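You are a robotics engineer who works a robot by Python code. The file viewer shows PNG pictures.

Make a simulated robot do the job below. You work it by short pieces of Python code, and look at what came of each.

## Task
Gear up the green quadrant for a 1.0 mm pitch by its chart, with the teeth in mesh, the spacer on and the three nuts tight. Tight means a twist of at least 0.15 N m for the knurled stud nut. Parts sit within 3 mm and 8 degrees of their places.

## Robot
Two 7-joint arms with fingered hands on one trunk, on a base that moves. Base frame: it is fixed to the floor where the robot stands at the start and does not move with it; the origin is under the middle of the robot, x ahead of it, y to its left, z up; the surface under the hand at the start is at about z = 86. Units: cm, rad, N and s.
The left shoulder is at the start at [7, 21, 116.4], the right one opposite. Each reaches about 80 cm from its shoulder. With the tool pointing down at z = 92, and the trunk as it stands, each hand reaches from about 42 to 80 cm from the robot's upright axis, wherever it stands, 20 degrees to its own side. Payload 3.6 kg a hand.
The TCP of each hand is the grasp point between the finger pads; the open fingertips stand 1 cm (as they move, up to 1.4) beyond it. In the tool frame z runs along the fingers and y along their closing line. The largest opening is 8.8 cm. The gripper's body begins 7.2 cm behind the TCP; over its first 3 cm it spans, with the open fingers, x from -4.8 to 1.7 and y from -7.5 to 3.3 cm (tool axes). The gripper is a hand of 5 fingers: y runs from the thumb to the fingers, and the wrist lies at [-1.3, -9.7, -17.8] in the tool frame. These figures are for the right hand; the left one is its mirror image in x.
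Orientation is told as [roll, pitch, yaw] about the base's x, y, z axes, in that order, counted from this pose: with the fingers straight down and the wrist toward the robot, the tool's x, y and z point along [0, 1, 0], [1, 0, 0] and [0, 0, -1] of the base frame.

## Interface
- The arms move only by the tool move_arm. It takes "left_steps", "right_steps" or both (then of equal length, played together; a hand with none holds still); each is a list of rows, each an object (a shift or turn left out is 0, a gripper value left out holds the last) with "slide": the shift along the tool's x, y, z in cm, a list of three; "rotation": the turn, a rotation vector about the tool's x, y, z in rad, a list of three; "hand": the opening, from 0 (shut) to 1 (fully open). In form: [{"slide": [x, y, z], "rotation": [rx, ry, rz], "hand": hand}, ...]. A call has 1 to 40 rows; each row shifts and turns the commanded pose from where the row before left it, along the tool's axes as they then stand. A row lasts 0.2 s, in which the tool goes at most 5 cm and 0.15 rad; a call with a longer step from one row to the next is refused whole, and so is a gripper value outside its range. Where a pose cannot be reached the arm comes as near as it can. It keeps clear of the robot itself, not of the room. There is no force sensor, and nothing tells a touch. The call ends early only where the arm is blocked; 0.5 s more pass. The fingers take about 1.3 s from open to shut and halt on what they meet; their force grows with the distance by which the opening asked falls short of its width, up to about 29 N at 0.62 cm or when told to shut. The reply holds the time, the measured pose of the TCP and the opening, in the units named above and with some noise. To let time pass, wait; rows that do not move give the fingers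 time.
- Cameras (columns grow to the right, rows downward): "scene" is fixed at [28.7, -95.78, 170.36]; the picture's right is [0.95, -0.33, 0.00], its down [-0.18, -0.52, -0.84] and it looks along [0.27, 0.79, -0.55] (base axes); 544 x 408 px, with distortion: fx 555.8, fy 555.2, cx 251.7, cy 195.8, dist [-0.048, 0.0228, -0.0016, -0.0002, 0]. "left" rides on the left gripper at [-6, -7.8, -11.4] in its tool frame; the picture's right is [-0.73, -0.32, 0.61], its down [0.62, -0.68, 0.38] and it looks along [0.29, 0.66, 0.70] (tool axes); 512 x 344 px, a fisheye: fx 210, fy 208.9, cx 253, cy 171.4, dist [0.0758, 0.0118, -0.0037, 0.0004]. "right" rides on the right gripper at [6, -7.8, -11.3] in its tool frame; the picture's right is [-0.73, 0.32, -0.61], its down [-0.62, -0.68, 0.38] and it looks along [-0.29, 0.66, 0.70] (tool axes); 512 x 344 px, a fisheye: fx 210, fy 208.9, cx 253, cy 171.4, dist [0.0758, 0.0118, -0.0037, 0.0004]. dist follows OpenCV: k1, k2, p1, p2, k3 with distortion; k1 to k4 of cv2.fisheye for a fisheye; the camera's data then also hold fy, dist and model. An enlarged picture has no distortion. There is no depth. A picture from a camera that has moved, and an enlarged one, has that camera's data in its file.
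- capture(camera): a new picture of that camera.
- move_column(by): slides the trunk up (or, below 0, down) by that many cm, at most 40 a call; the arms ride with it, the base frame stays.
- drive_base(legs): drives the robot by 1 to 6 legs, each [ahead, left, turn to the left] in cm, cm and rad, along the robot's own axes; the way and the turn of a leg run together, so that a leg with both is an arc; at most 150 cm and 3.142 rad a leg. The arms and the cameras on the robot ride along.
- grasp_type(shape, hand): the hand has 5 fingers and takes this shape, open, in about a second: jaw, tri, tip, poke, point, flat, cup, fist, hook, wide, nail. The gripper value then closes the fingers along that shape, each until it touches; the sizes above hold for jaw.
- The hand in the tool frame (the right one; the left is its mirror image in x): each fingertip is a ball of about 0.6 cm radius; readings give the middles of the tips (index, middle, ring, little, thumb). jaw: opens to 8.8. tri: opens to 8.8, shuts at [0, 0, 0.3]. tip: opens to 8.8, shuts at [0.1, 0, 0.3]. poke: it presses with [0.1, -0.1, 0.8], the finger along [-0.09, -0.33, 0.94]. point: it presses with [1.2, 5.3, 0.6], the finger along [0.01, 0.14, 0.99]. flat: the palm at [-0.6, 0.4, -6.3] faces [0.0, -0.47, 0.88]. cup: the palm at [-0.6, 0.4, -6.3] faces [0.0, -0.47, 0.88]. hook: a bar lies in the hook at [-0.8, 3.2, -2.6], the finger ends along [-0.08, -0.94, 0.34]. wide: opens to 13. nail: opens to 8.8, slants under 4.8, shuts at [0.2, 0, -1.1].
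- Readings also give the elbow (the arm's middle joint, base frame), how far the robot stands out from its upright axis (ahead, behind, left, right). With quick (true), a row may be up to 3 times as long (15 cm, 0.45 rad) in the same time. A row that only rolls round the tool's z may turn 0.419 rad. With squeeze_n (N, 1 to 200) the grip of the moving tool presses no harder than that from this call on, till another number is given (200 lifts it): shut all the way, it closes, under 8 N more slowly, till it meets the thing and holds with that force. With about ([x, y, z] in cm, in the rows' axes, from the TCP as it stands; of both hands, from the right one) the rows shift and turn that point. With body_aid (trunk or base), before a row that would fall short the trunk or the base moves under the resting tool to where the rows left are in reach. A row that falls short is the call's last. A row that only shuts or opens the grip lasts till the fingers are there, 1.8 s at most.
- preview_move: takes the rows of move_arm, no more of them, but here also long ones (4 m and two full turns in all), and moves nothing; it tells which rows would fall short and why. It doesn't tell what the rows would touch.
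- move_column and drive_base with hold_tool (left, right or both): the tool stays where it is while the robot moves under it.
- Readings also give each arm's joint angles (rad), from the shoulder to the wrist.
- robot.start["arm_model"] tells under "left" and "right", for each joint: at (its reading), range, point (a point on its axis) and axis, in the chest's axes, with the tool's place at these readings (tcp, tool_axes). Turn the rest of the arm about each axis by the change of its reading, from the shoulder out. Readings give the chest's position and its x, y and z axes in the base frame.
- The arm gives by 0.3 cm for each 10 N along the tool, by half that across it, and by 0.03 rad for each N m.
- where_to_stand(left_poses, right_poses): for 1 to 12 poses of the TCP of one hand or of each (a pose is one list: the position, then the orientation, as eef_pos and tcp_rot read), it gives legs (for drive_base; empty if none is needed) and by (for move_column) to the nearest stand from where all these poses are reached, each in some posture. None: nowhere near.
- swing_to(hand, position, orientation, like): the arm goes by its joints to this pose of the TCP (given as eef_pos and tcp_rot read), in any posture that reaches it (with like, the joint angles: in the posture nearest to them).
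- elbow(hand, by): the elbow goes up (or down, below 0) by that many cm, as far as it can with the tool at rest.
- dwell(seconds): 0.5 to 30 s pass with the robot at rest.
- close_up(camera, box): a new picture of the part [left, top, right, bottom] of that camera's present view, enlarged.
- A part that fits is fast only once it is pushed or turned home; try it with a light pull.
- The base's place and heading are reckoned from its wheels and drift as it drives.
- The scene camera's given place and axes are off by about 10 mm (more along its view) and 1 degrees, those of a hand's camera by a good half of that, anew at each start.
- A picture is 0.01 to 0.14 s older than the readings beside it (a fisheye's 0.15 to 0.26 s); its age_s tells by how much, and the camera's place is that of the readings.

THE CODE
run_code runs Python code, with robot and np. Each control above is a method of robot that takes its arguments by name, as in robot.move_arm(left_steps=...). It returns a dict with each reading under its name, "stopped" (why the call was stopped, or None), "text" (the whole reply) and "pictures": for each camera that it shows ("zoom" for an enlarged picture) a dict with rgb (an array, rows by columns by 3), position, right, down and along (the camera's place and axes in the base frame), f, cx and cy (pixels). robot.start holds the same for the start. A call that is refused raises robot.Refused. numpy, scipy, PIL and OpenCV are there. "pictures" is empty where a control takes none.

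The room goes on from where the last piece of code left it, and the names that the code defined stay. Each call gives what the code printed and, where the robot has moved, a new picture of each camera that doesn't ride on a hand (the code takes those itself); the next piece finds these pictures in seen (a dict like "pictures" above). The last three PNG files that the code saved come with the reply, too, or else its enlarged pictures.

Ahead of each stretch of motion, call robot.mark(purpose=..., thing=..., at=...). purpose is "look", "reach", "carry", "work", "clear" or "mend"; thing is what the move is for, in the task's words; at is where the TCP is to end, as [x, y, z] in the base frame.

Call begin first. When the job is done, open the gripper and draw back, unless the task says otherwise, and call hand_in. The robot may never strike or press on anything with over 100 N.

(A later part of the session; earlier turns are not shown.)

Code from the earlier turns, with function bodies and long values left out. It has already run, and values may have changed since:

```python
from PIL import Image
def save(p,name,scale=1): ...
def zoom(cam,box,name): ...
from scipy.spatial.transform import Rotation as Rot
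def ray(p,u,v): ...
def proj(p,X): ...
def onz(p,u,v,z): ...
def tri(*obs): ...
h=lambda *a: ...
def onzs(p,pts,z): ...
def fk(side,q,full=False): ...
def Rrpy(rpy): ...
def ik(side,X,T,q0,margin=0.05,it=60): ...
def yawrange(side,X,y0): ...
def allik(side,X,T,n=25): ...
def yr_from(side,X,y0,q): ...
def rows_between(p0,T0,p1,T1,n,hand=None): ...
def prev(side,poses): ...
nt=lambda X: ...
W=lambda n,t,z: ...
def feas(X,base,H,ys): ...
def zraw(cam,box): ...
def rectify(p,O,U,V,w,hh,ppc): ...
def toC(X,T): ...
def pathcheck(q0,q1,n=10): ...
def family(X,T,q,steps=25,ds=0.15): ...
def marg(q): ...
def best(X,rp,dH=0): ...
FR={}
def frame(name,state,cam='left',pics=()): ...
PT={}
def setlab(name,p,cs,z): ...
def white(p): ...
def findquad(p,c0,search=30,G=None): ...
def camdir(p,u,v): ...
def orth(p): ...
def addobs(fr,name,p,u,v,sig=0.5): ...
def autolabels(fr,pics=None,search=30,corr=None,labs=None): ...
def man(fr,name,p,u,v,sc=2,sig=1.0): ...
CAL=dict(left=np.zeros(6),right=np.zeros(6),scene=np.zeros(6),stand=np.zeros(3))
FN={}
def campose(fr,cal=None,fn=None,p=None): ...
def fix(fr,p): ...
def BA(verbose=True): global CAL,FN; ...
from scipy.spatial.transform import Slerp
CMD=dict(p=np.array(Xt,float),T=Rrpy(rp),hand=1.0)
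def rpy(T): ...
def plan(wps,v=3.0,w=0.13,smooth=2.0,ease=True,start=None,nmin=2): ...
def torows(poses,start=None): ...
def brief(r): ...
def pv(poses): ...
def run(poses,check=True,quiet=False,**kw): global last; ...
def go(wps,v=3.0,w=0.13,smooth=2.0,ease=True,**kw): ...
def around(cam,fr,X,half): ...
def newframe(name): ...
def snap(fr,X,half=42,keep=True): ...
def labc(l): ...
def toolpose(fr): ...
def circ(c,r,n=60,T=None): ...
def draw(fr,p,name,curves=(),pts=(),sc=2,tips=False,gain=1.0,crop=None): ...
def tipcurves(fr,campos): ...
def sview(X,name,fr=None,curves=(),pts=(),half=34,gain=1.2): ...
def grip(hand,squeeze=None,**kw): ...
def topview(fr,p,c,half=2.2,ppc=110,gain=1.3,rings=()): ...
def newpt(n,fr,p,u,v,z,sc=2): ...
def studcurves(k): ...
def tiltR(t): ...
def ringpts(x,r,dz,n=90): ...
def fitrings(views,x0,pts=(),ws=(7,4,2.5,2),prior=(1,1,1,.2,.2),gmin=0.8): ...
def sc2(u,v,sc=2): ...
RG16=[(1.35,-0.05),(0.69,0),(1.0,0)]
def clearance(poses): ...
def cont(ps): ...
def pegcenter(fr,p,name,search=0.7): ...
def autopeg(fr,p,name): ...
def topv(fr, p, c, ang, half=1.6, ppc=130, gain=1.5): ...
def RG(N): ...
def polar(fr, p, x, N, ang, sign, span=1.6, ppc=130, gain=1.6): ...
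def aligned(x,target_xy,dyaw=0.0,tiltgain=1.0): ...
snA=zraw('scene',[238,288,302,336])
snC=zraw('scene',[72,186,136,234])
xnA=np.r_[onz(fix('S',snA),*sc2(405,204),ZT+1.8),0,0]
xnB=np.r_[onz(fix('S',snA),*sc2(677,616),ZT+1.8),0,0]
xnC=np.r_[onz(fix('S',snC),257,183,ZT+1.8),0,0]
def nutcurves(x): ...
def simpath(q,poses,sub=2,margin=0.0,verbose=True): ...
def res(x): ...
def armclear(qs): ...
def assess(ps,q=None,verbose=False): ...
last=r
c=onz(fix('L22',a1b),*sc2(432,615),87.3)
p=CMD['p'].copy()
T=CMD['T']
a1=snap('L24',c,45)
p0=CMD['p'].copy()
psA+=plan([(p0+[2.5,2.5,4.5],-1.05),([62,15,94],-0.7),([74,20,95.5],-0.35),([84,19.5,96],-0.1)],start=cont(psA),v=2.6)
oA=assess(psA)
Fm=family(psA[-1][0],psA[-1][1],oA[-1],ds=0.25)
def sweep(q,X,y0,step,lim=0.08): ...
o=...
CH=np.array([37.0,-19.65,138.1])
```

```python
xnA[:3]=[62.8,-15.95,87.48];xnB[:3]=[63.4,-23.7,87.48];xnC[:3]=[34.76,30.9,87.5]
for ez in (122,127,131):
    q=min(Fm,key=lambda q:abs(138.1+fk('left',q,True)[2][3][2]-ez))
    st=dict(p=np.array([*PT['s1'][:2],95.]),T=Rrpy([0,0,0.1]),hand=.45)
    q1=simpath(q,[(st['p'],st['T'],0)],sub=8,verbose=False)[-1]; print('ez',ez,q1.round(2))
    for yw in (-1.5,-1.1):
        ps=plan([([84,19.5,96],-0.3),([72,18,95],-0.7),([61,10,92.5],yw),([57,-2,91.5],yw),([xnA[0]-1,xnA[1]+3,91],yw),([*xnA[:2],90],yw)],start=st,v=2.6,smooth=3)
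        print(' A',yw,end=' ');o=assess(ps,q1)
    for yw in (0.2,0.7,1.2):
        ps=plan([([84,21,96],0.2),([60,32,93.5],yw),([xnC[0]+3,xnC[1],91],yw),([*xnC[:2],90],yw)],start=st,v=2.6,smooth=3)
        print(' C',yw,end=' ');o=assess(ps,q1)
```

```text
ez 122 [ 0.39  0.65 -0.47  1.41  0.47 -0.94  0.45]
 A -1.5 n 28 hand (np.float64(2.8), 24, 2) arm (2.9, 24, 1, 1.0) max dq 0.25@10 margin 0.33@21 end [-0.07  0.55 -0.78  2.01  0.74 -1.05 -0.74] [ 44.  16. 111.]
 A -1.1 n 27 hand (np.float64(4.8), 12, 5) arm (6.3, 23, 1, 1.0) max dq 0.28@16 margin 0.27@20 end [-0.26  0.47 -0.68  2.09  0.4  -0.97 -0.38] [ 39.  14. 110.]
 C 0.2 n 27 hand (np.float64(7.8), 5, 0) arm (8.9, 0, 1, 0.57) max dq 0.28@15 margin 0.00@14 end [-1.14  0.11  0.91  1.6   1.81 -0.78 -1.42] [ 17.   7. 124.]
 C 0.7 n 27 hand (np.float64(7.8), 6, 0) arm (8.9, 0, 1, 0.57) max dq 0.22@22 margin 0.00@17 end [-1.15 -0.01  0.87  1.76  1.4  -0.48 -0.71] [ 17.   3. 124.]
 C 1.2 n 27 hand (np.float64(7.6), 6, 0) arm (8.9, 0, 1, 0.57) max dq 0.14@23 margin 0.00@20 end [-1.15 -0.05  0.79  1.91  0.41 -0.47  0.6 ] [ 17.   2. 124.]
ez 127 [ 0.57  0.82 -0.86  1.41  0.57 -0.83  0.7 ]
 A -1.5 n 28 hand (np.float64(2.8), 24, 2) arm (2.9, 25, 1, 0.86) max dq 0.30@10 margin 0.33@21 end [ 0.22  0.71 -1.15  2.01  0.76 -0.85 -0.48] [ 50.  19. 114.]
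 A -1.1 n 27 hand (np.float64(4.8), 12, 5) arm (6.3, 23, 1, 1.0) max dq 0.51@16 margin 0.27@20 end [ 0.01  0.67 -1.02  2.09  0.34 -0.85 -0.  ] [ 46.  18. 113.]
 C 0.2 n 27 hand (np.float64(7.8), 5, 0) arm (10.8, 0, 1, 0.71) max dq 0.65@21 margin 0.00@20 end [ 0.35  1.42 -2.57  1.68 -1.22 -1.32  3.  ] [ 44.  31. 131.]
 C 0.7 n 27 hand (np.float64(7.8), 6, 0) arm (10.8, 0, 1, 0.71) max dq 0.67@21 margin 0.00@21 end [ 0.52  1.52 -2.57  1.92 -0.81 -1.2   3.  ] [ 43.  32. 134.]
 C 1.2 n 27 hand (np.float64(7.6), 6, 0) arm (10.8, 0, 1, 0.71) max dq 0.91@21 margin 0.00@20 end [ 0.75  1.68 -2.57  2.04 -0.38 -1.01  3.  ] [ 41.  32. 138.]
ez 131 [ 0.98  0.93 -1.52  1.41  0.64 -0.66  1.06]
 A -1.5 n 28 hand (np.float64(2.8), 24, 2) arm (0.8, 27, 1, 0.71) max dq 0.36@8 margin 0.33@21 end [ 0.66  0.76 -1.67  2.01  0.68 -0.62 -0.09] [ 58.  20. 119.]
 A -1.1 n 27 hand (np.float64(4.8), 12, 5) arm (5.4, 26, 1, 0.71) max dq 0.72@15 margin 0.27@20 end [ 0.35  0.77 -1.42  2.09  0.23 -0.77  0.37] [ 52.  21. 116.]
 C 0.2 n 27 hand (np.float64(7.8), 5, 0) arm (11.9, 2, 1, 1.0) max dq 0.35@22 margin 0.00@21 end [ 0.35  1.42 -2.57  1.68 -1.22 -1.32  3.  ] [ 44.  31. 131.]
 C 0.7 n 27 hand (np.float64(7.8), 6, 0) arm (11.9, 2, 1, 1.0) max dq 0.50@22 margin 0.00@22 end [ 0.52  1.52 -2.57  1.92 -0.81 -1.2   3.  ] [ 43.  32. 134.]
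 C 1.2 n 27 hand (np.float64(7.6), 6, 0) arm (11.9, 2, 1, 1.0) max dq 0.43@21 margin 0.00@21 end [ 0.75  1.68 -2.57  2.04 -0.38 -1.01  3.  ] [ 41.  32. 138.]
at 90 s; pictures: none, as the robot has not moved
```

```python
def pace(ps,q=None,start=None,dqmax=0.11):
    """subdivide rows so that no joint moves more than dqmax in a row"""
    q=np.array(last['left_joint angles'] if q is None else q); s0=start or CMD
    o=simpath(q,ps,verbose=False); dq=np.abs(np.diff(np.vstack([q,o]),axis=0)).max(1)
    c=np.maximum(1,dq/dqmax); c=np.maximum(c,np.convolve(np.r_[c[0],c,c[-1]],[1/3]*3,'valid'))
    if c.max()<1.15: return ps
    s=np.r_[0,np.cumsum(c)]; n=int(np.ceil(s[-1])); u=np.linspace(0,s[-1],n+1)[1:]
    Ps=np.array([s0['p']]+[p[0] for p in ps]); sl=Slerp(s,Rot.from_matrix([s0['T']]+[p[1] for p in ps])); Hs=[s0['hand']]+[p[2] for p in ps]
    return [(np.array([np.interp(x,s,Ps[:,k]) for k in range(3)]),sl([min(x,s[-1])]).as_matrix()[0],float(np.interp(x,s,Hs))) for x in u]
for ez in (114,119):
    q=min(Fm,key=lambda q:abs(138.1+fk('left',q,True)[2][3][2]-ez))
    q1=simpath(q,[(st['p'],st['T'],0)],sub=8,verbose=False)[-1]; print('ez',ez,q1.round(2),armclear([q1]))
    for mid in ([60,32,93],[62,44,92.5],[58,20,93]):
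      for yw in (0.9,1.4,1.9):
        ps=plan([([84,21,96],0.3),(mid,yw*0.8),([xnC[0]+3,xnC[1]+(mid[1]-32)*0.15,90.5],yw),([*xnC[:2],90],yw)],start=st,v=2.6,smooth=3)
        print(' C',mid,yw,end=' ');o=assess(ps,q1)
```

```text
ez 114 [ 0.31  0.41 -0.12  1.41  0.33 -1.05  0.16] (5.3, 0, 1, 0.43)
 C [60, 32, 93] 0.9 n 27 hand (np.float64(7.6), 6, 0) arm (5.9, 0, 1, 0.43) max dq 0.21@25 margin 0.00@23 end [-1.15 -0.04  0.84  1.83  1.03 -0.41 -0.22] [ 16.   2. 124.]
 C [60, 32, 93] 1.4 n 27 hand (np.float64(7.5), 6, 0) arm (5.9, 0, 1, 0.43) max dq 0.08@1 margin 0.10@26 end [-1.05 -0.13  0.85  1.95  0.25 -0.63  0.77] [ 18.  -0. 121.]
 C [60, 32, 93] 1.9 n 27 hand (np.float64(7.4), 7, 0) arm (5.9, 0, 1, 0.43) max dq 0.09@6 margin 0.07@15 end [-0.84 -0.21  0.95  2.01 -0.04 -1.02  1.16] [ 22.  -3. 116.]
 C [62, 44, 92.5] 0.9 n 31 hand (np.float64(8.0), 4, 0) arm (5.9, 0, 1, 0.43) max dq 0.18@29 margin 0.00@30 end [-1.15 -0.04  0.84  1.83  1.03 -0.41 -0.22] [ 16.   2. 124.]
 C [62, 44, 92.5] 1.4 n 31 hand (np.float64(8.0), 4, 0) arm (5.9, 0, 1, 0.43) max dq 0.08@1 margin 0.17@30 end [-0.98 -0.19  0.93  1.95  0.31 -0.66  0.62] [ 19.  -2. 120.]
 C [62, 44, 92.5] 1.9 n 31 hand (np.float64(8.0), 4, 0) arm (5.9, 0, 1, 0.43) max dq 0.08@1 margin 0.16@30 end [-0.78 -0.24  1.01  2.01 -0.03 -1.02  1.08] [ 24.  -4. 115.]
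 C [58, 20, 93] 0.9 n 27 hand (np.float64(4.6), 9, 0) arm (5.9, 0, 1, 0.43) max dq 0.19@25 margin 0.00@21 end [-1.15 -0.04  0.84  1.83  1.03 -0.41 -0.22] [ 16.   2. 124.]
 C [58, 20, 93] 1.4 n 27 hand (np.float64(3.8), 9, 0) arm (5.9, 0, 1, 0.43) max dq 0.08@6 margin 0.00@26 end [-1.15 -0.04  0.75  1.95  0.15 -0.6   1.01] [ 17.   2. 124.]
 C [58, 20, 93] 1.9 n 27 hand (np.float64(3.2), 10, 0) arm (5.9, 0, 1, 0.43) max dq 0.10@6 margin 0.03@15 end [-0.92 -0.14  0.86  2.01 -0.04 -1.02  1.29] [ 20.  -1. 118.]
ez 119 [ 0.36  0.58 -0.35  1.41  0.43 -0.98  0.36] (7.6, 0, 1, 0.57)
 C [60, 32, 93] 0.9 n 27 hand (np.float64(7.6), 6, 0) arm (8.0, 0, 1, 0.57) max dq 0.21@25 margin 0.00@20 end [-1.15 -0.04  0.84  1.83  1.03 -0.41 -0.22] [ 16.   2. 124.]
 C [60, 32, 93] 1.4 n 27 hand (np.float64(7.5), 6, 0) arm (8.0, 0, 1, 0.57) max dq 0.11@25 margin 0.00@24 end [-1.15 -0.03  0.74  1.95  0.14 -0.6   1.02] [ 17.   2. 124.]
 C [60, 32, 93] 1.9 n 27 hand (np.float64(7.4), 7, 0) arm (8.0, 0, 1, 0.57) max dq 0.11@6 margin 0.02@15 end [-1.07  0.01  0.7   2.01 -0.04 -1.03  1.55] [ 18.   4. 122.]
 C [62, 44, 92.5] 0.9 n 31 hand (np.float64(8.0), 4, 0) arm (8.0, 0, 1, 0.57) max dq 0.19@29 margin 0.00@25 end [-1.15 -0.04  0.84  1.83  1.03 -0.41 -0.22] [ 16.   2. 124.]
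 C [62, 44, 92.5] 1.4 n 31 hand (np.float64(8.0), 4, 0) arm (8.0, 0, 1, 0.57) max dq 0.08@5 margin 0.00@29 end [-1.15 -0.03  0.74  1.95  0.14 -0.6   1.02] [ 17.   2. 124.]
 C [62, 44, 92.5] 1.9 n 31 hand (np.float64(8.0), 4, 0) arm (8.0, 0, 1, 0.57) max dq 0.08@4 margin 0.12@30 end [-1.03 -0.03  0.75  2.01 -0.04 -1.03  1.48] [ 18.   2. 121.]
 C [58, 20, 93] 0.9 n 27 hand (np.float64(4.6), 9, 0) arm (8.0, 0, 1, 0.57) max dq 0.19@25 margin 0.00@18 end [-1.15 -0.04  0.84  1.83  1.03 -0.41 -0.22] [ 16.   2. 124.]
 C [58, 20, 93] 1.4 n 27 hand (np.float64(3.8), 9, 0) arm (8.0, 0, 1, 0.57) max dq 0.10@6 margin 0.00@23 end [-1.15 -0.03  0.74  1.95  0.14 -0.6   1.02] [ 17.   2. 124.]
 C [58, 20, 93] 1.9 n 27 hand (np.float64(3.2), 10, 0) arm (6.3, 11, 1, 1.0) max dq 0.16@13 margin 0.00@12 end [-0.97 -0.1   0.81  2.01 -0.04 -1.03  1.37] [ 20.   0. 119.]
at 90 s; pictures: none, as the robot has not moved
```

```python
s=PT['s1']
robot.mark(purpose="carry",thing="brass spacer to stud 1",at=[s[0],s[1],91.3])
r=run(psA)
if r['left_gripper_width']>1.2:
    r=robot.elbow(hand='left',by=6); last=r; brief(r)
    ps=plan([([s[0]-3,s[1]+1.8,95.6],0.15),([s[0],s[1],94.6],0.19)],v=2.5); assess(ps)
    r=run(ps)
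    f=newframe('L25'); X,T=toolpose('L25')
    a1=snap('L25',X+[0,0,-1.5],52); a2=snap('L25',PT['k1'],40); a4=snap('L25',labc('q1'),35); a3=snap('L25',PT['s3'],35)
    draw('L25',a1,'a.png',[],[PT['s1'],PT['k1']],gain=1.3)
    s25=sview(PT['s1']+[0,0,1.5],'b.png',None,[],[PT['s1']],half=26)
    im=np.hstack([draw('L25',a2,None,[],[PT['k1']],gain=1.6,sc=1),draw('L25',a3,None,[],[PT['s3']],gain=1.3,sc=1)]);Image.fromarray(im).save('c.png')
```

```text
t 94.7 stop None pos [83.61, 19.36, 95.72] err [-0.39 -0.14 -0.28] rot [0.0, -0.004, -0.1] w 1.61 
 q [-0.014, 0.375, 0.312, 1.698, 0.595, -1.178, -0.368] elb [46.33, 13.12, 109.8] chest [37.04, -19.74, 138.09] 
 tips [[-0.83, 1.12, 0.28], [0.79, 1.22, 0.42], [-0.01, -1.57, 0.23]]
t 95.9 stop None pos [83.65, 19.36, 95.7] err [-0.35 -0.14 -0.3 ] rot [0.0, -0.002, -0.1] w 1.61 
 q [-0.079, 0.77, -0.028, 1.698, 0.756, -0.916, 0.01] elb [44.67, 22.8, 115.87] chest [37.06, -19.71, 138.05] 
 tips [[-0.66, 1.13, 0.26], [0.65, 1.18, 0.4], [-0.01, -1.57, 0.23]]
n 7 hand (np.float64(7.4), 1, 0) arm (5.4, 6, 1, 0.43) max dq 0.10@1 margin 0.36@4 end [ 0.32  0.45 -0.2   1.41  0.28 -1.04  0.34] [ 55.  14. 113.]
t 97.9 stop None pos [94.26, 12.78, 94.39] err [ 0.08 -0.16 -0.21] rot [-0.001, -0.004, 0.187] w 1.43 
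 q [0.312, 0.442, -0.197, 1.412, 0.272, -1.033, 0.344] elb [55.04, 14.05, 112.31] chest [37.08, -19.76, 138.05] 
 tips [[-0.66, 1.13, 0.26], [0.7, 1.22, 0.23], [-0.03, -1.64, 0.29]]
at 98 s; pictures: scene, a.png, b.png, c.png
```

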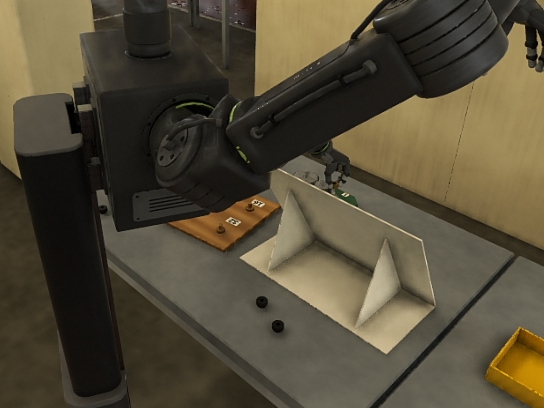

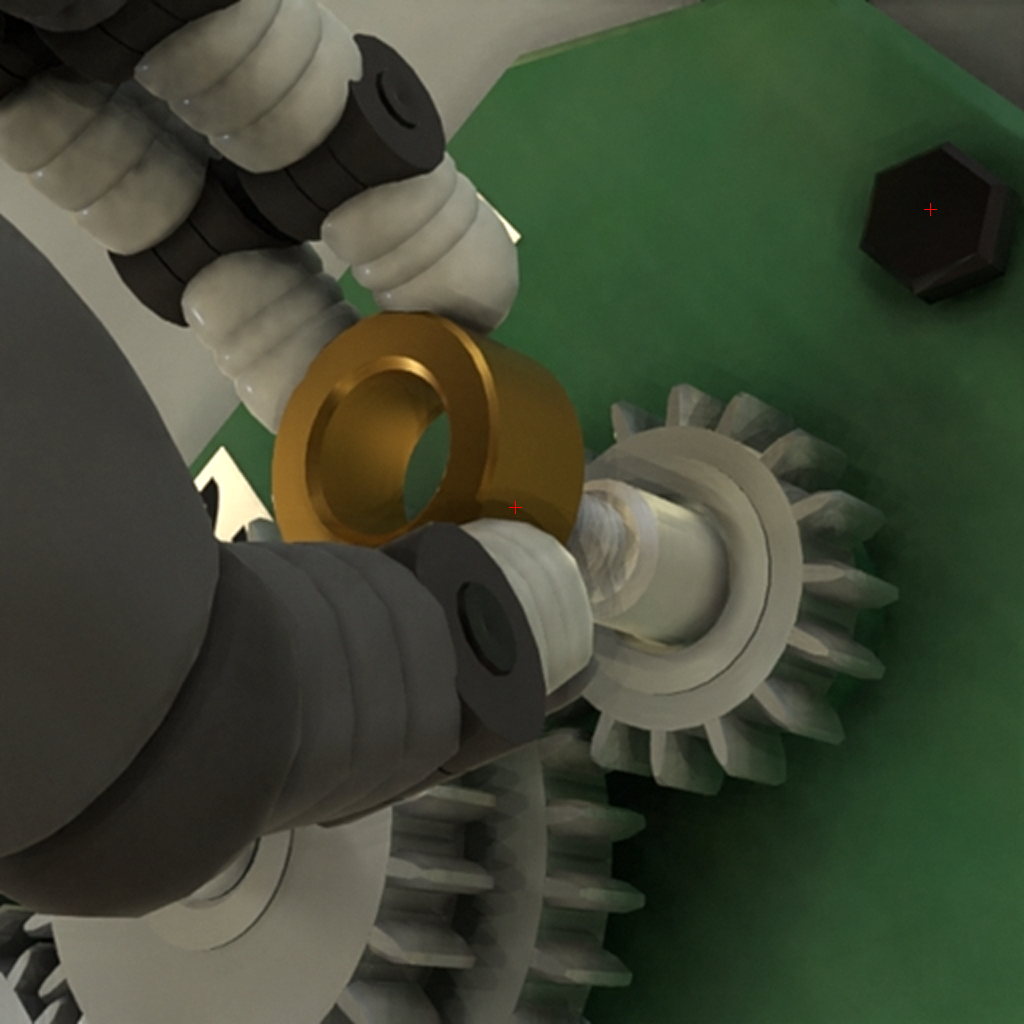

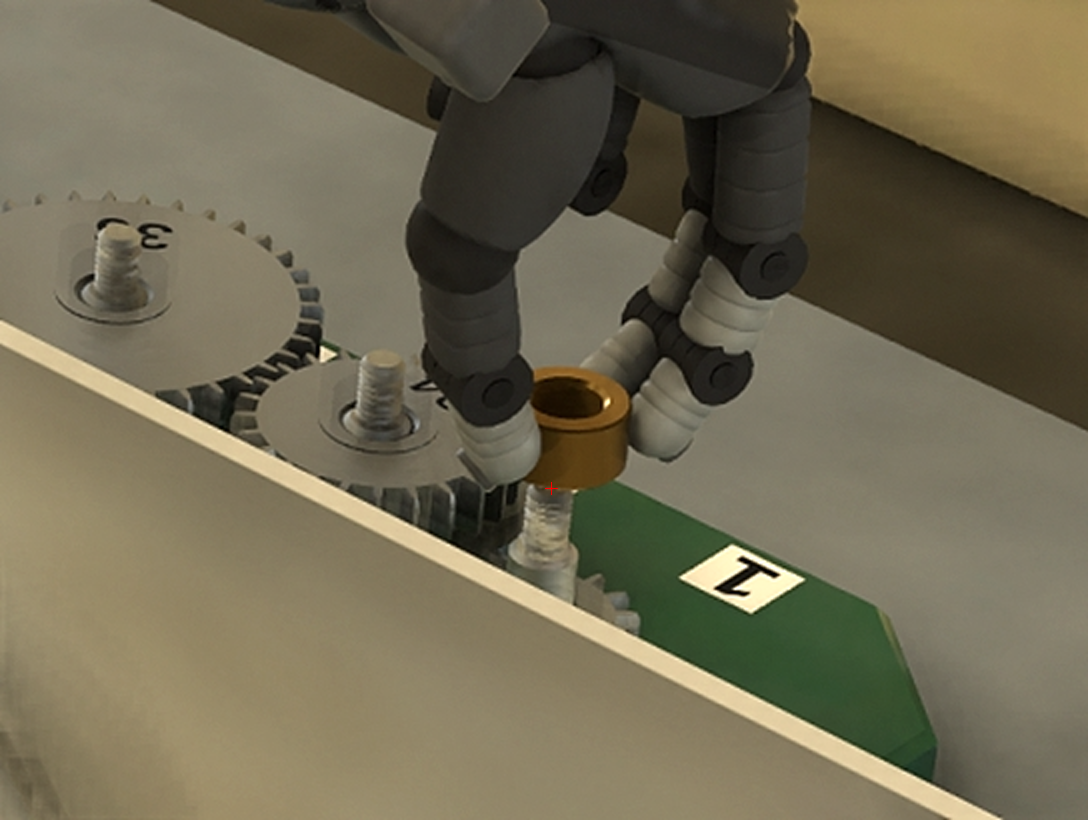

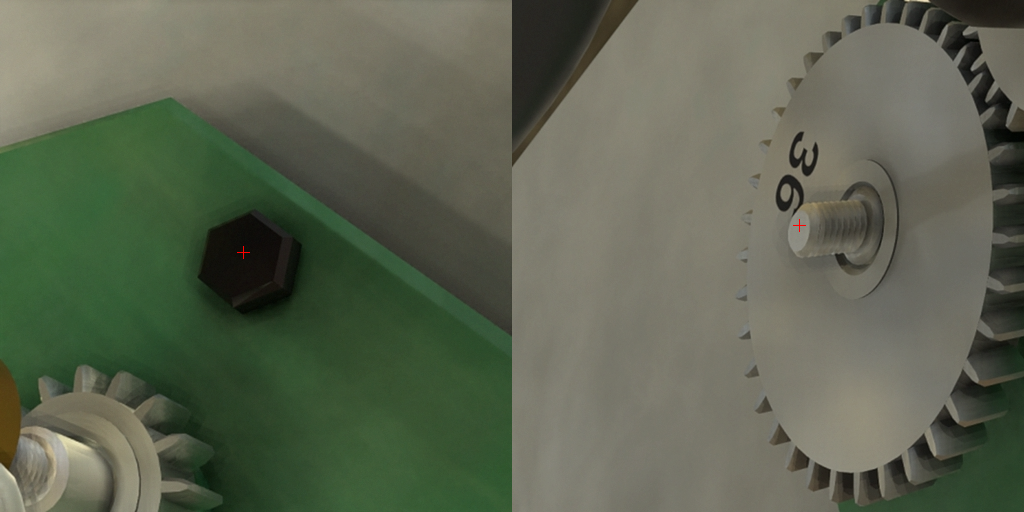

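```python
man('L25','k1',a2,241,258,sc=1);man('L25','s3',a3,798-512,231,sc=1);man('L25','cc',a2,172,98,sc=1,sig=1.5);man('L25','q1_1',a1,522,238,sig=1)
BA(False);print(FN['L25'],CAL['left']);zq=PT['q1_0'][2];X,T=toolpose('L25')
X0,e=tri((fix('L25',a1),*sc2(379,455)),(fix('S',s25),*sc2(568,396)));print(X0,e)
RS=[(0.70,0),(1.085,-0.07),(1.085,-1.13)]
x2=fitrings([('L25',a1,RS),('S',s25,RS)],np.r_[X0,0,0],ws=(4,3,2,1.5),prior=(1,1,1,.05,.05))
print('offset',x2[:3]-PT['s1'],'tcp',X,CMD['p'])
xa=fitrings([('L25',a1,RG16[:1])],np.r_[PT['s1'][:2],zq+2.12,0,0],ws=(6,4,2.5,2),prior=(1,1,.005,.005,.005));print(xa[:3]-PT['s1'])
xd=fitrings([('L25',a3,RG(36)[:1]),('S',s25,RG(36)[:1])],np.r_[PT['s3'][:2],zq+3.35,0,0],ws=(6,4,2.5,2),prior=(.02,.02,1,.05,.05));print(xd[2]-zq)
im=np.hstack([draw('L25',a1,None,[ringpts(x2,r_,dz,50) for r_,dz in RS]+studcurves('s1')[:2],gain=1.3,crop=(230,260,830,760)),draw('S',s25,None,[ringpts(x2,r_,dz,40) for r_,dz in RS],[PT['s1'],[*PT['s1'][:2],x2[2]]],sc=4,gain=1.3,crop=(900,650,1400,1150))]);Image.fromarray(im).save('a.png')
```

```text
[ 0.058 -0.041  0.01   0.     0.    -0.   ] [-0.117 -0.02   0.524 -0.006 -0.003  0.006]
[94.22 12.85 94.4 ] [0.02, 0.02]
fit [94.294 12.919 94.335 -0.013 -0.024] inl 304 / 370
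offset [ 0.126 -0.022  1.815] tcp [94.318 12.739 94.4  ] [94.179 12.943 94.6  ]
fit [94.207 12.978 90.048  0.005 -0.003] inl 70 / 78
[ 0.039  0.037 -2.472]
fit [90.653 23.034 91.311 -0.002 -0.005] inl 126 / 145
3.3854567831516107
at 98 s; pictures: a.png
```

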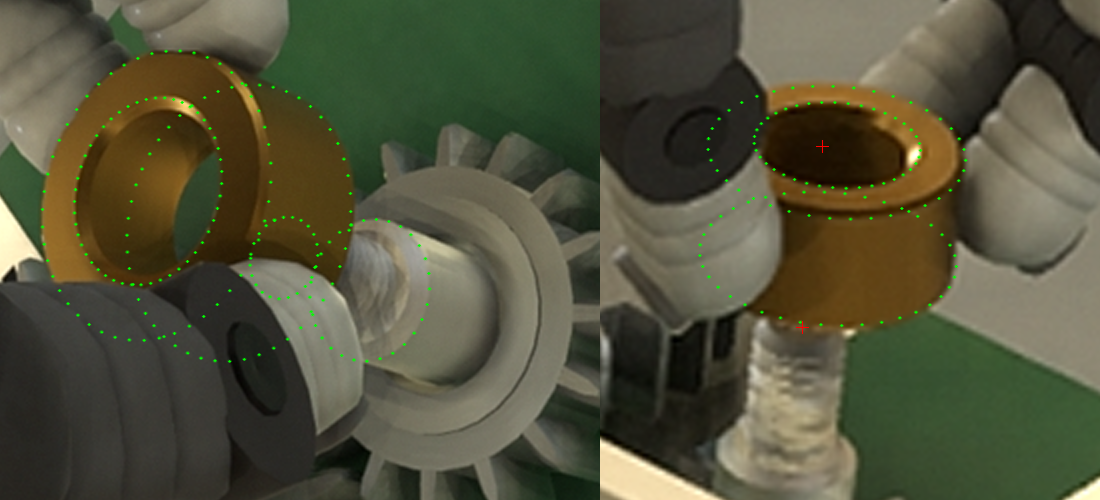

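```python
pa,Ta=aligned(x2,PT['s1']+[0.02,0.02,0],0.0,0.6);print(pa,rpy(Ta))
dz=(zq+3.35)-x2[2]
ps=plan([(pa+[0,0,-0.4],Ta)],v=0.4,w=0.05,ease=False,nmin=1)
ps+=plan([(pa+[0,0,dz-0.1],Ta)],v=0.4,ease=False,start=cont(ps))
r=run(ps)
f=newframe('L26')
a1=snap('L26',PT['s1']+[0,-0.5,-1.3],52)
xe=np.r_[PT['s1'][:2],zq+3.35,0,0]
draw('L26',a1,'a.png',[ringpts(xe,1.085,-.07,40)],[PT['s1']],gain=1.3,sc=1)
s26=sview(PT['s1'],'b.png',None,[ringpts(xe,1.085,-.07,40)],[PT['s1']],half=26)
```

```text
[94.077 12.983 94.602] [0.011 0.012 0.19 ]
t 100.4 stop None pos [94.1, 12.83, 91.26] err [ 0.02 -0.15 -0.18] rot [0.006, 0.013, 0.188] w 1.61 
 q [0.312, 0.421, -0.211, 1.318, 0.262, -0.958, 0.332] elb [55.14, 13.49, 112.14] chest [37.21, -19.69, 138.08] 
 tips [[-0.68, 1.24, 0.26], [0.7, 1.22, 0.23], [-0.19, -1.49, 0.25]]
at 100 s; pictures: scene, a.png, b.png
```

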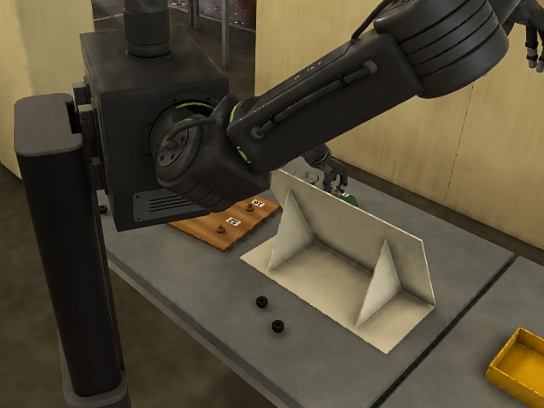

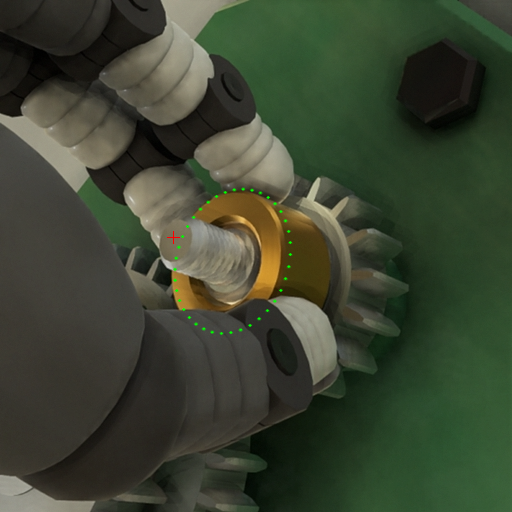

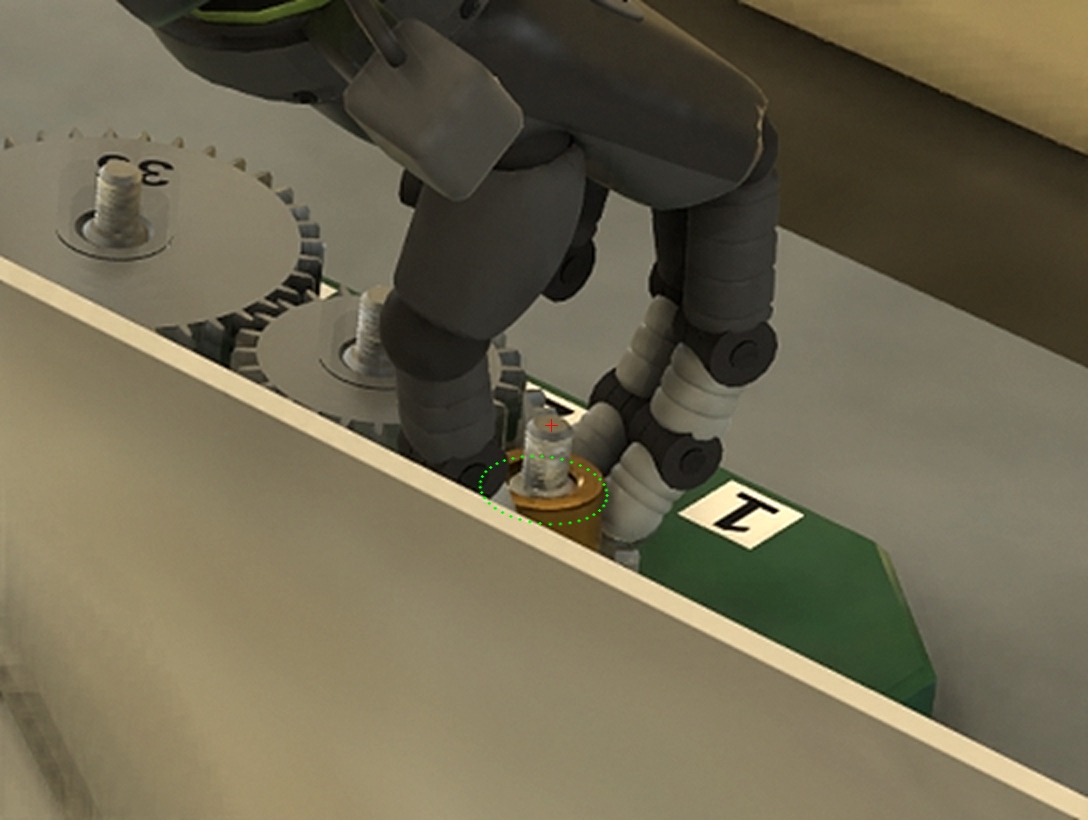

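```python
p=CMD['p'].copy()
run([(p-[0,0,0.18],CMD['T'],0.0)],check=False,quiet=True)
robot.mark(purpose="clear",thing="brass spacer",at=[p[0],p[1],95])
grip(0.38,quiet=True)
yw=1.5
ps=plan([([p[0],p[1],95.2],None,0.42),([84,21.5,96],0.4,0.45),([62,41,93.5],yw*0.8,0.48),([xnC[0]+4,xnC[1]+2,91.3],yw,0.48),([*xnC[:2],90.2],yw,0.48)],v=2.7,smooth=2.5)
ps=pace(ps); o=assess(ps); print(pv(ps))
robot.mark(purpose="reach",thing="first knurled nut",at=[xnC[0],xnC[1],87.3])
if len(ps)<=40 and min(marg(q) for q in o)>0.02:
    r=run(ps)
    f=newframe('L27'); save(f,'left.png',2)
    a1=snap('L27',xnC[:3]+[0,0,0.5],50)
    draw('L27',a1,'a.png',[ringpts(xnC,1.2,0,40)],gain=2,tips=True)
s27=sview(PT['s2'],'b.png',None,[ringpts(xe,1.085,-.07,40)],[PT['s1']],half=26)
```

```text
n 30 hand (np.float64(8.4), 6, 0) arm (4.8, 0, 1, 0.43) max dq 0.08@1 margin 0.11@29 end [-1.04 -0.14  0.85  1.98  0.16 -0.7   0.91] [ 18.  -1. 121.]
every row is in reach
t 109.5 stop None pos [34.61, 30.7, 90.23] err [-0.15 -0.2   0.03] rot [0.001, -0.002, 1.498] w 4.08 
 q [-1.154, -0.028, 0.728, 1.981, 0.068, -0.679, 1.169] elb [16.55, 2.56, 123.75] chest [36.85, -19.68, 137.92] 
 tips [[-0.76, 2.59, 0.3], [0.69, 2.6, 0.27], [-0.02, -2.73, 0.19]]
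at 109 s; pictures: scene, left.png, a.png, b.png
```

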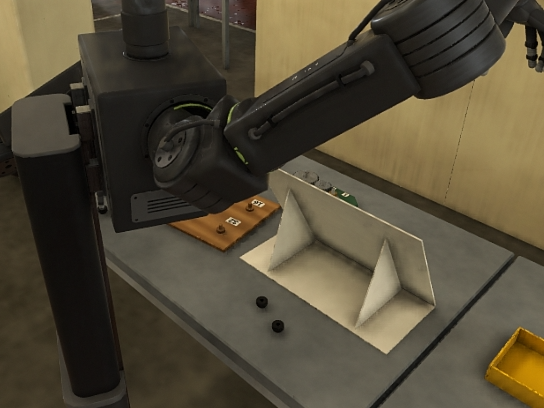

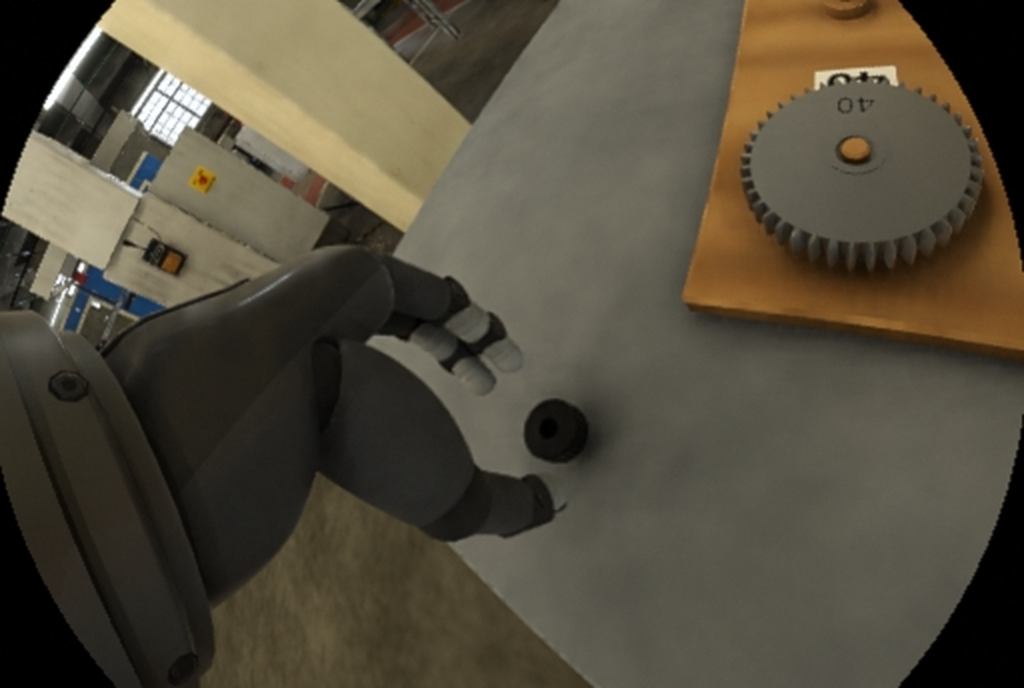

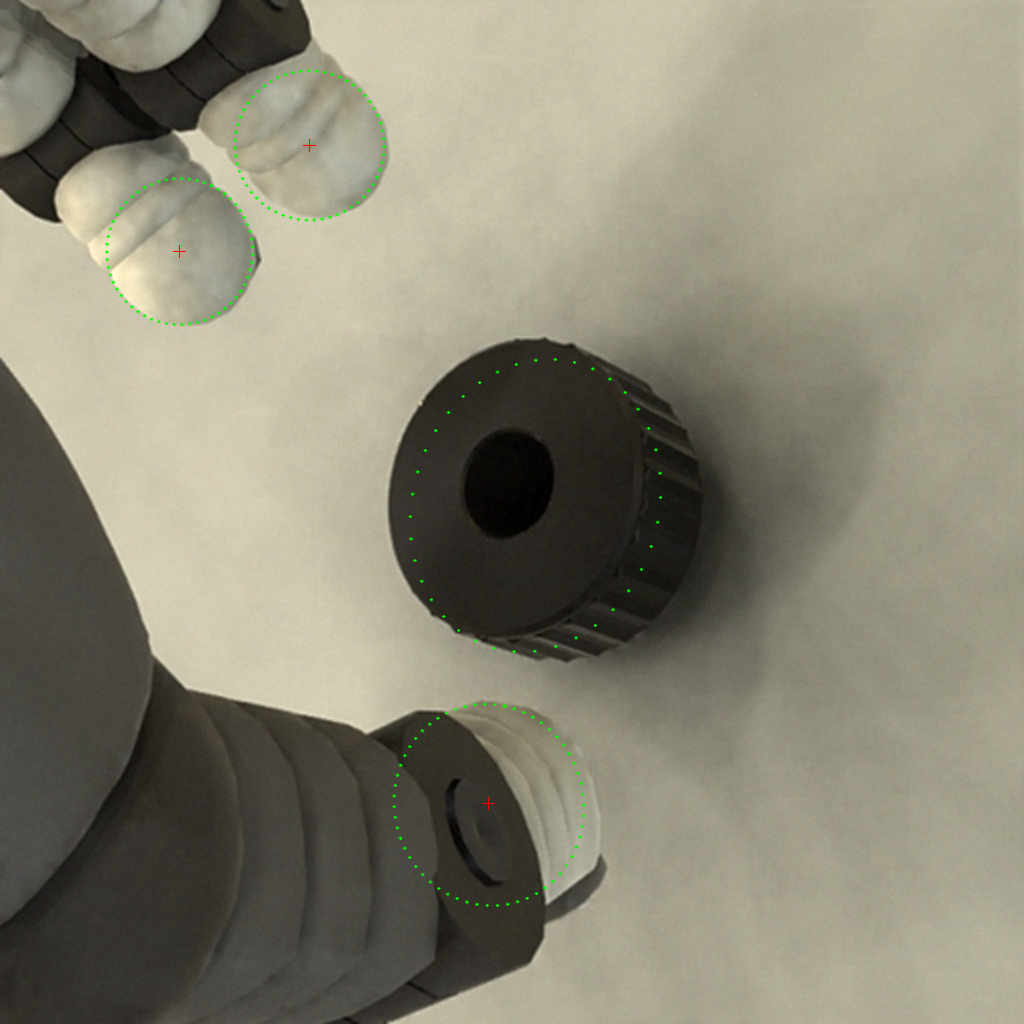

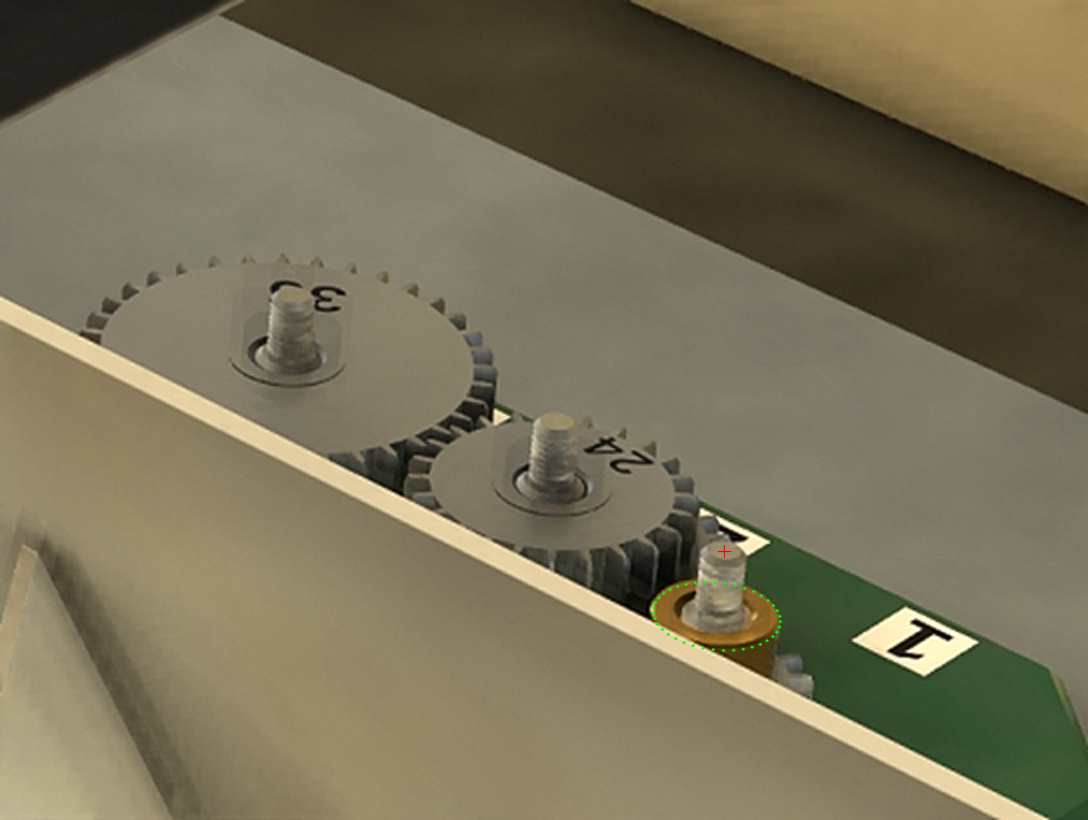

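```python
a2=snap('L27',PT['p40'],40); autopeg('L27',a2,'p40'); BA(False); print(FN['L27'])
X,T=toolpose('L27')
RN=[(0.43,0,1),(1.19,0)]
X0=onz(fix('L27',a1),*sc2(508,483),87.5)
for pz in (0.002,2):
    xn=fitrings([('L27',a1,[(0.43,0,1),(1.2,-0.02,1)])],np.r_[X0,0,0],ws=(5,3,2),prior=(2,2,pz,.0005,.0005),gmin=2); print(xn[:3]-X)
print(tri((fix('L27',a1),*sc2(508,483)),(fix('S',snC),257,183)),X0,X)
d=X0-0.05*T[:,1]-X
tgt=CMD['p']+d; tgt[2]=87.22; print(tgt)
ps=plan([([tgt[0],tgt[1],89.2],None),(tgt,None)],v=0.9,smooth=0.3); assess(ps)
r=run(ps)
r=grip(0.0,12)
f=newframe('L28'); a1=snap('L28',X0,45)
draw('L28',a1,'a.png',gain=2,sc=1);
```

```text
p40 offset [0.08 0.2  0.  ] score 0.71
[-0.012 -0.044 -0.035 -0.     0.    -0.   ]
fit [34.797 30.812 87.907 -0.    -0.   ] inl 130 / 137
[ 0.199  0.155 -2.288]
fit [34.796 30.813 87.905 -0.    -0.   ] inl 131 / 138
[ 0.198  0.157 -2.29 ]
(array([34.69, 30.99, 87.62]), [0.0, 0.0]) [34.645 31.059 87.5  ] [34.598 30.656 90.195]
[34.804 31.253 87.22 ]
n 5 hand (np.float64(32.6), 0, 0) arm (29.0, 4, 0, 0.0) max dq 0.03@1 margin 0.01@0 end [-1.08 -0.01  0.71  1.86  0.03 -0.63  1.17] [ 18.   3. 122.]
t 110.8 stop None pos [34.69, 31.09, 87.08] err [-0.11 -0.16 -0.14] rot [0.001, -0.002, 1.498] w 4.08 
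 q [-1.08, -0.012, 0.703, 1.862, 0.012, -0.627, 1.183] elb [18.03, 2.61, 121.86] chest [36.82, -19.7, 138.1] 
 tips [[-0.76, 2.59, 0.3], [0.69, 2.6, 0.27], [-0.02, -2.73, 0.19]]
t 112.6 stop None pos [34.7, 31.1, 87.09] err [-0.1  -0.15 -0.13] rot [0.001, -0.002, 1.498] w 1.73 
 q [-1.08, -0.012, 0.703, 1.862, 0.012, -0.627, 1.183] elb [17.41, 2.99, 121.55] chest [36.81, -19.7, 138.1] 
 tips [[-0.79, 1.24, 0.34], [0.71, 1.42, 0.32], [0.0, -1.75, 0.19]]
at 113 s; pictures: scene, a.png
```

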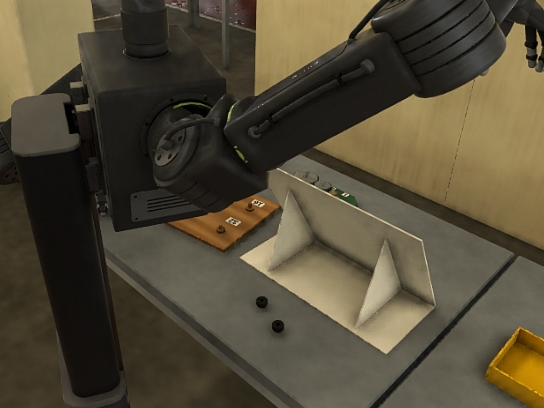

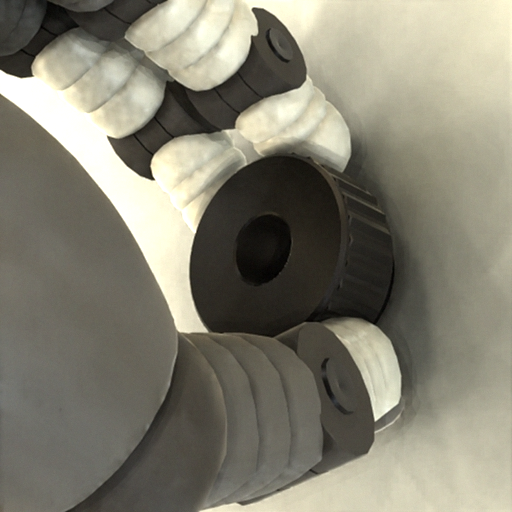

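```python
p0=CMD['p'].copy(); s=PT['s2']
psA=plan([(p0+[0,0,2.0],None)],v=0.9,ease=False)
psA+=plan([(p0+[4,1.5,4.5],1.45),([62,33,94.5],1.0),([84,22,96.5],0.45)],start=cont(psA),v=2.8)
psA=pace(psA); oA=assess(psA)
Fm2=family(psA[-1][0],psA[-1][1],oA[-1],ds=0.25)
for ez in (124,127,129,131):
    q=min(Fm2,key=lambda q:abs(138.1+fk('left',q,True)[2][3][2]-ez))
    X=np.array([*s[:2],93.0]); q1=simpath(q,[(X,Rrpy([0,0,0.4]),0)],sub=8,verbose=False)[-1]
    ym,qm=sweep(q1,X,0.4,-0.1); yp2,qp2=sweep(qm,X,ym,0.1); ym2,qm2=sweep(qp2,X,yp2,-0.1)
    print(ez,(CH+fk('left',q,True)[2][3]).round(0),q.round(2),ym,yp2,ym2,qm2.round(2))
robot.mark(purpose="carry",thing="first knurled nut to stud 2",at=[s[0],s[1],93.6])
r=run(psA)
```

```text
n 24 hand (np.float64(8.7), 21, 0) arm (11.8, 23, 1, 0.86) max dq 0.10@21 margin 0.02@3 end [-0.05  0.74 -0.07  1.75  0.33 -1.09  0.71] [ 46.  22. 115.]
124 [ 49.  29. 125.] [ 0.24  1.15 -0.7   1.75  0.43 -0.92  1.22] -1.1 1.0 -1.1 [ 0.88  0.63 -0.91  0.48  1.84 -1.14 -1.65]
127 [ 50.  29. 127.] [ 0.37  1.2  -0.89  1.75  0.43 -0.89  1.31] -1.1 1.0 -1.1 [ 0.9   0.65 -1.02  0.48  1.94 -1.11 -1.65]
129 [ 52.  30. 129.] [ 0.66  1.26 -1.26  1.75  0.44 -0.84  1.44] -0.2 1.1 -0.2 [ 0.97  0.97 -1.57  1.21  1.25 -0.35  0.22]
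131 [ 53.  30. 131.] [ 0.97  1.27 -1.64  1.75  0.43 -0.8   1.56] -0.1 1.2 -0.1 [ 1.16  0.96 -1.89  1.25  0.99 -0.29  0.73]
t 118.0 stop None pos [83.66, 21.98, 96.45] err [-0.34 -0.02 -0.05] rot [0.004, 0.002, 0.448] w 1.73 
 q [-0.063, 0.693, -0.016, 1.77, 0.311, -1.122, 0.66] elb [45.34, 21.0, 113.99] chest [36.95, -19.58, 138.04] 
 tips [[-0.67, 1.26, 0.33], [0.72, 1.35, 0.3], [0.06, -1.64, 0.24]]
at 118 s; pictures: scene
```

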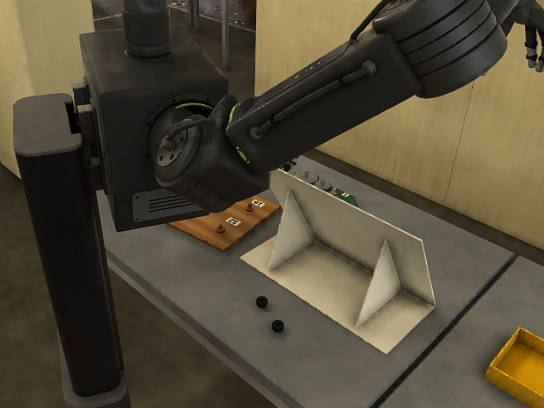

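```python
r=robot.elbow(hand='left',by=9); last=r; brief(r)
ps=pace(plan([([s[0]-2.5,s[1]+1,95.6],0.35),([s[0]-0.05,s[1]+0.1,94.4],0.3)],v=2.5)); assess(ps)
r=run(ps)
f=newframe('L29'); X,T=toolpose('L29')
a1=snap('L29',X+[0,0,-1.0],52); a2=snap('L29',PT['s1']+[0,-1,-2],45); a4=snap('L29',labc('q1'),35)
draw('L29',a1,'a.png',[],[PT['s2']],gain=1.8)
s29=sview(PT['s2']+[0,0,1.],'b.png',None,[],[PT['s2']],half=26,gain=1.8)
draw('L29',a2,'c.png',[],[PT['k1'],PT['s1']],gain=1.6,sc=1);
```

```text
t 119.3 stop None pos [83.68, 21.98, 96.43] err [-0.32 -0.02 -0.07] rot [0.004, 0.0, 0.448] w 1.73 
 q [0.127, 1.103, -0.55, 1.766, 0.408, -0.956, 1.15] elb [48.36, 28.22, 123.73] chest [37.05, -19.58, 138.11] 
 tips [[-0.67, 1.26, 0.33], [0.72, 1.35, 0.3], [0.06, -1.64, 0.24]]
n 6 hand (np.float64(9.3), 0, 0) arm (11.5, 5, 1, 0.71) max dq 0.09@4 margin 0.46@1 end [ 0.46  0.81 -0.69  1.38  0.47 -0.89  0.8 ] [ 56.  22. 119.]
t 121.1 stop None pos [93.15, 17.7, 94.37] err [-0.03 -0.11 -0.03] rot [-0.004, 0.001, 0.296] w 1.69 
 q [0.449, 0.813, -0.67, 1.401, 0.468, -0.895, 0.796] elb [55.33, 22.51, 119.36] chest [37.1, -19.6, 138.11] 
 tips [[-0.67, 1.26, 0.33], [0.73, 1.45, 0.4], [0.14, -1.58, 0.2]]
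at 121 s; pictures: scene, a.png, b.png, c.png
```

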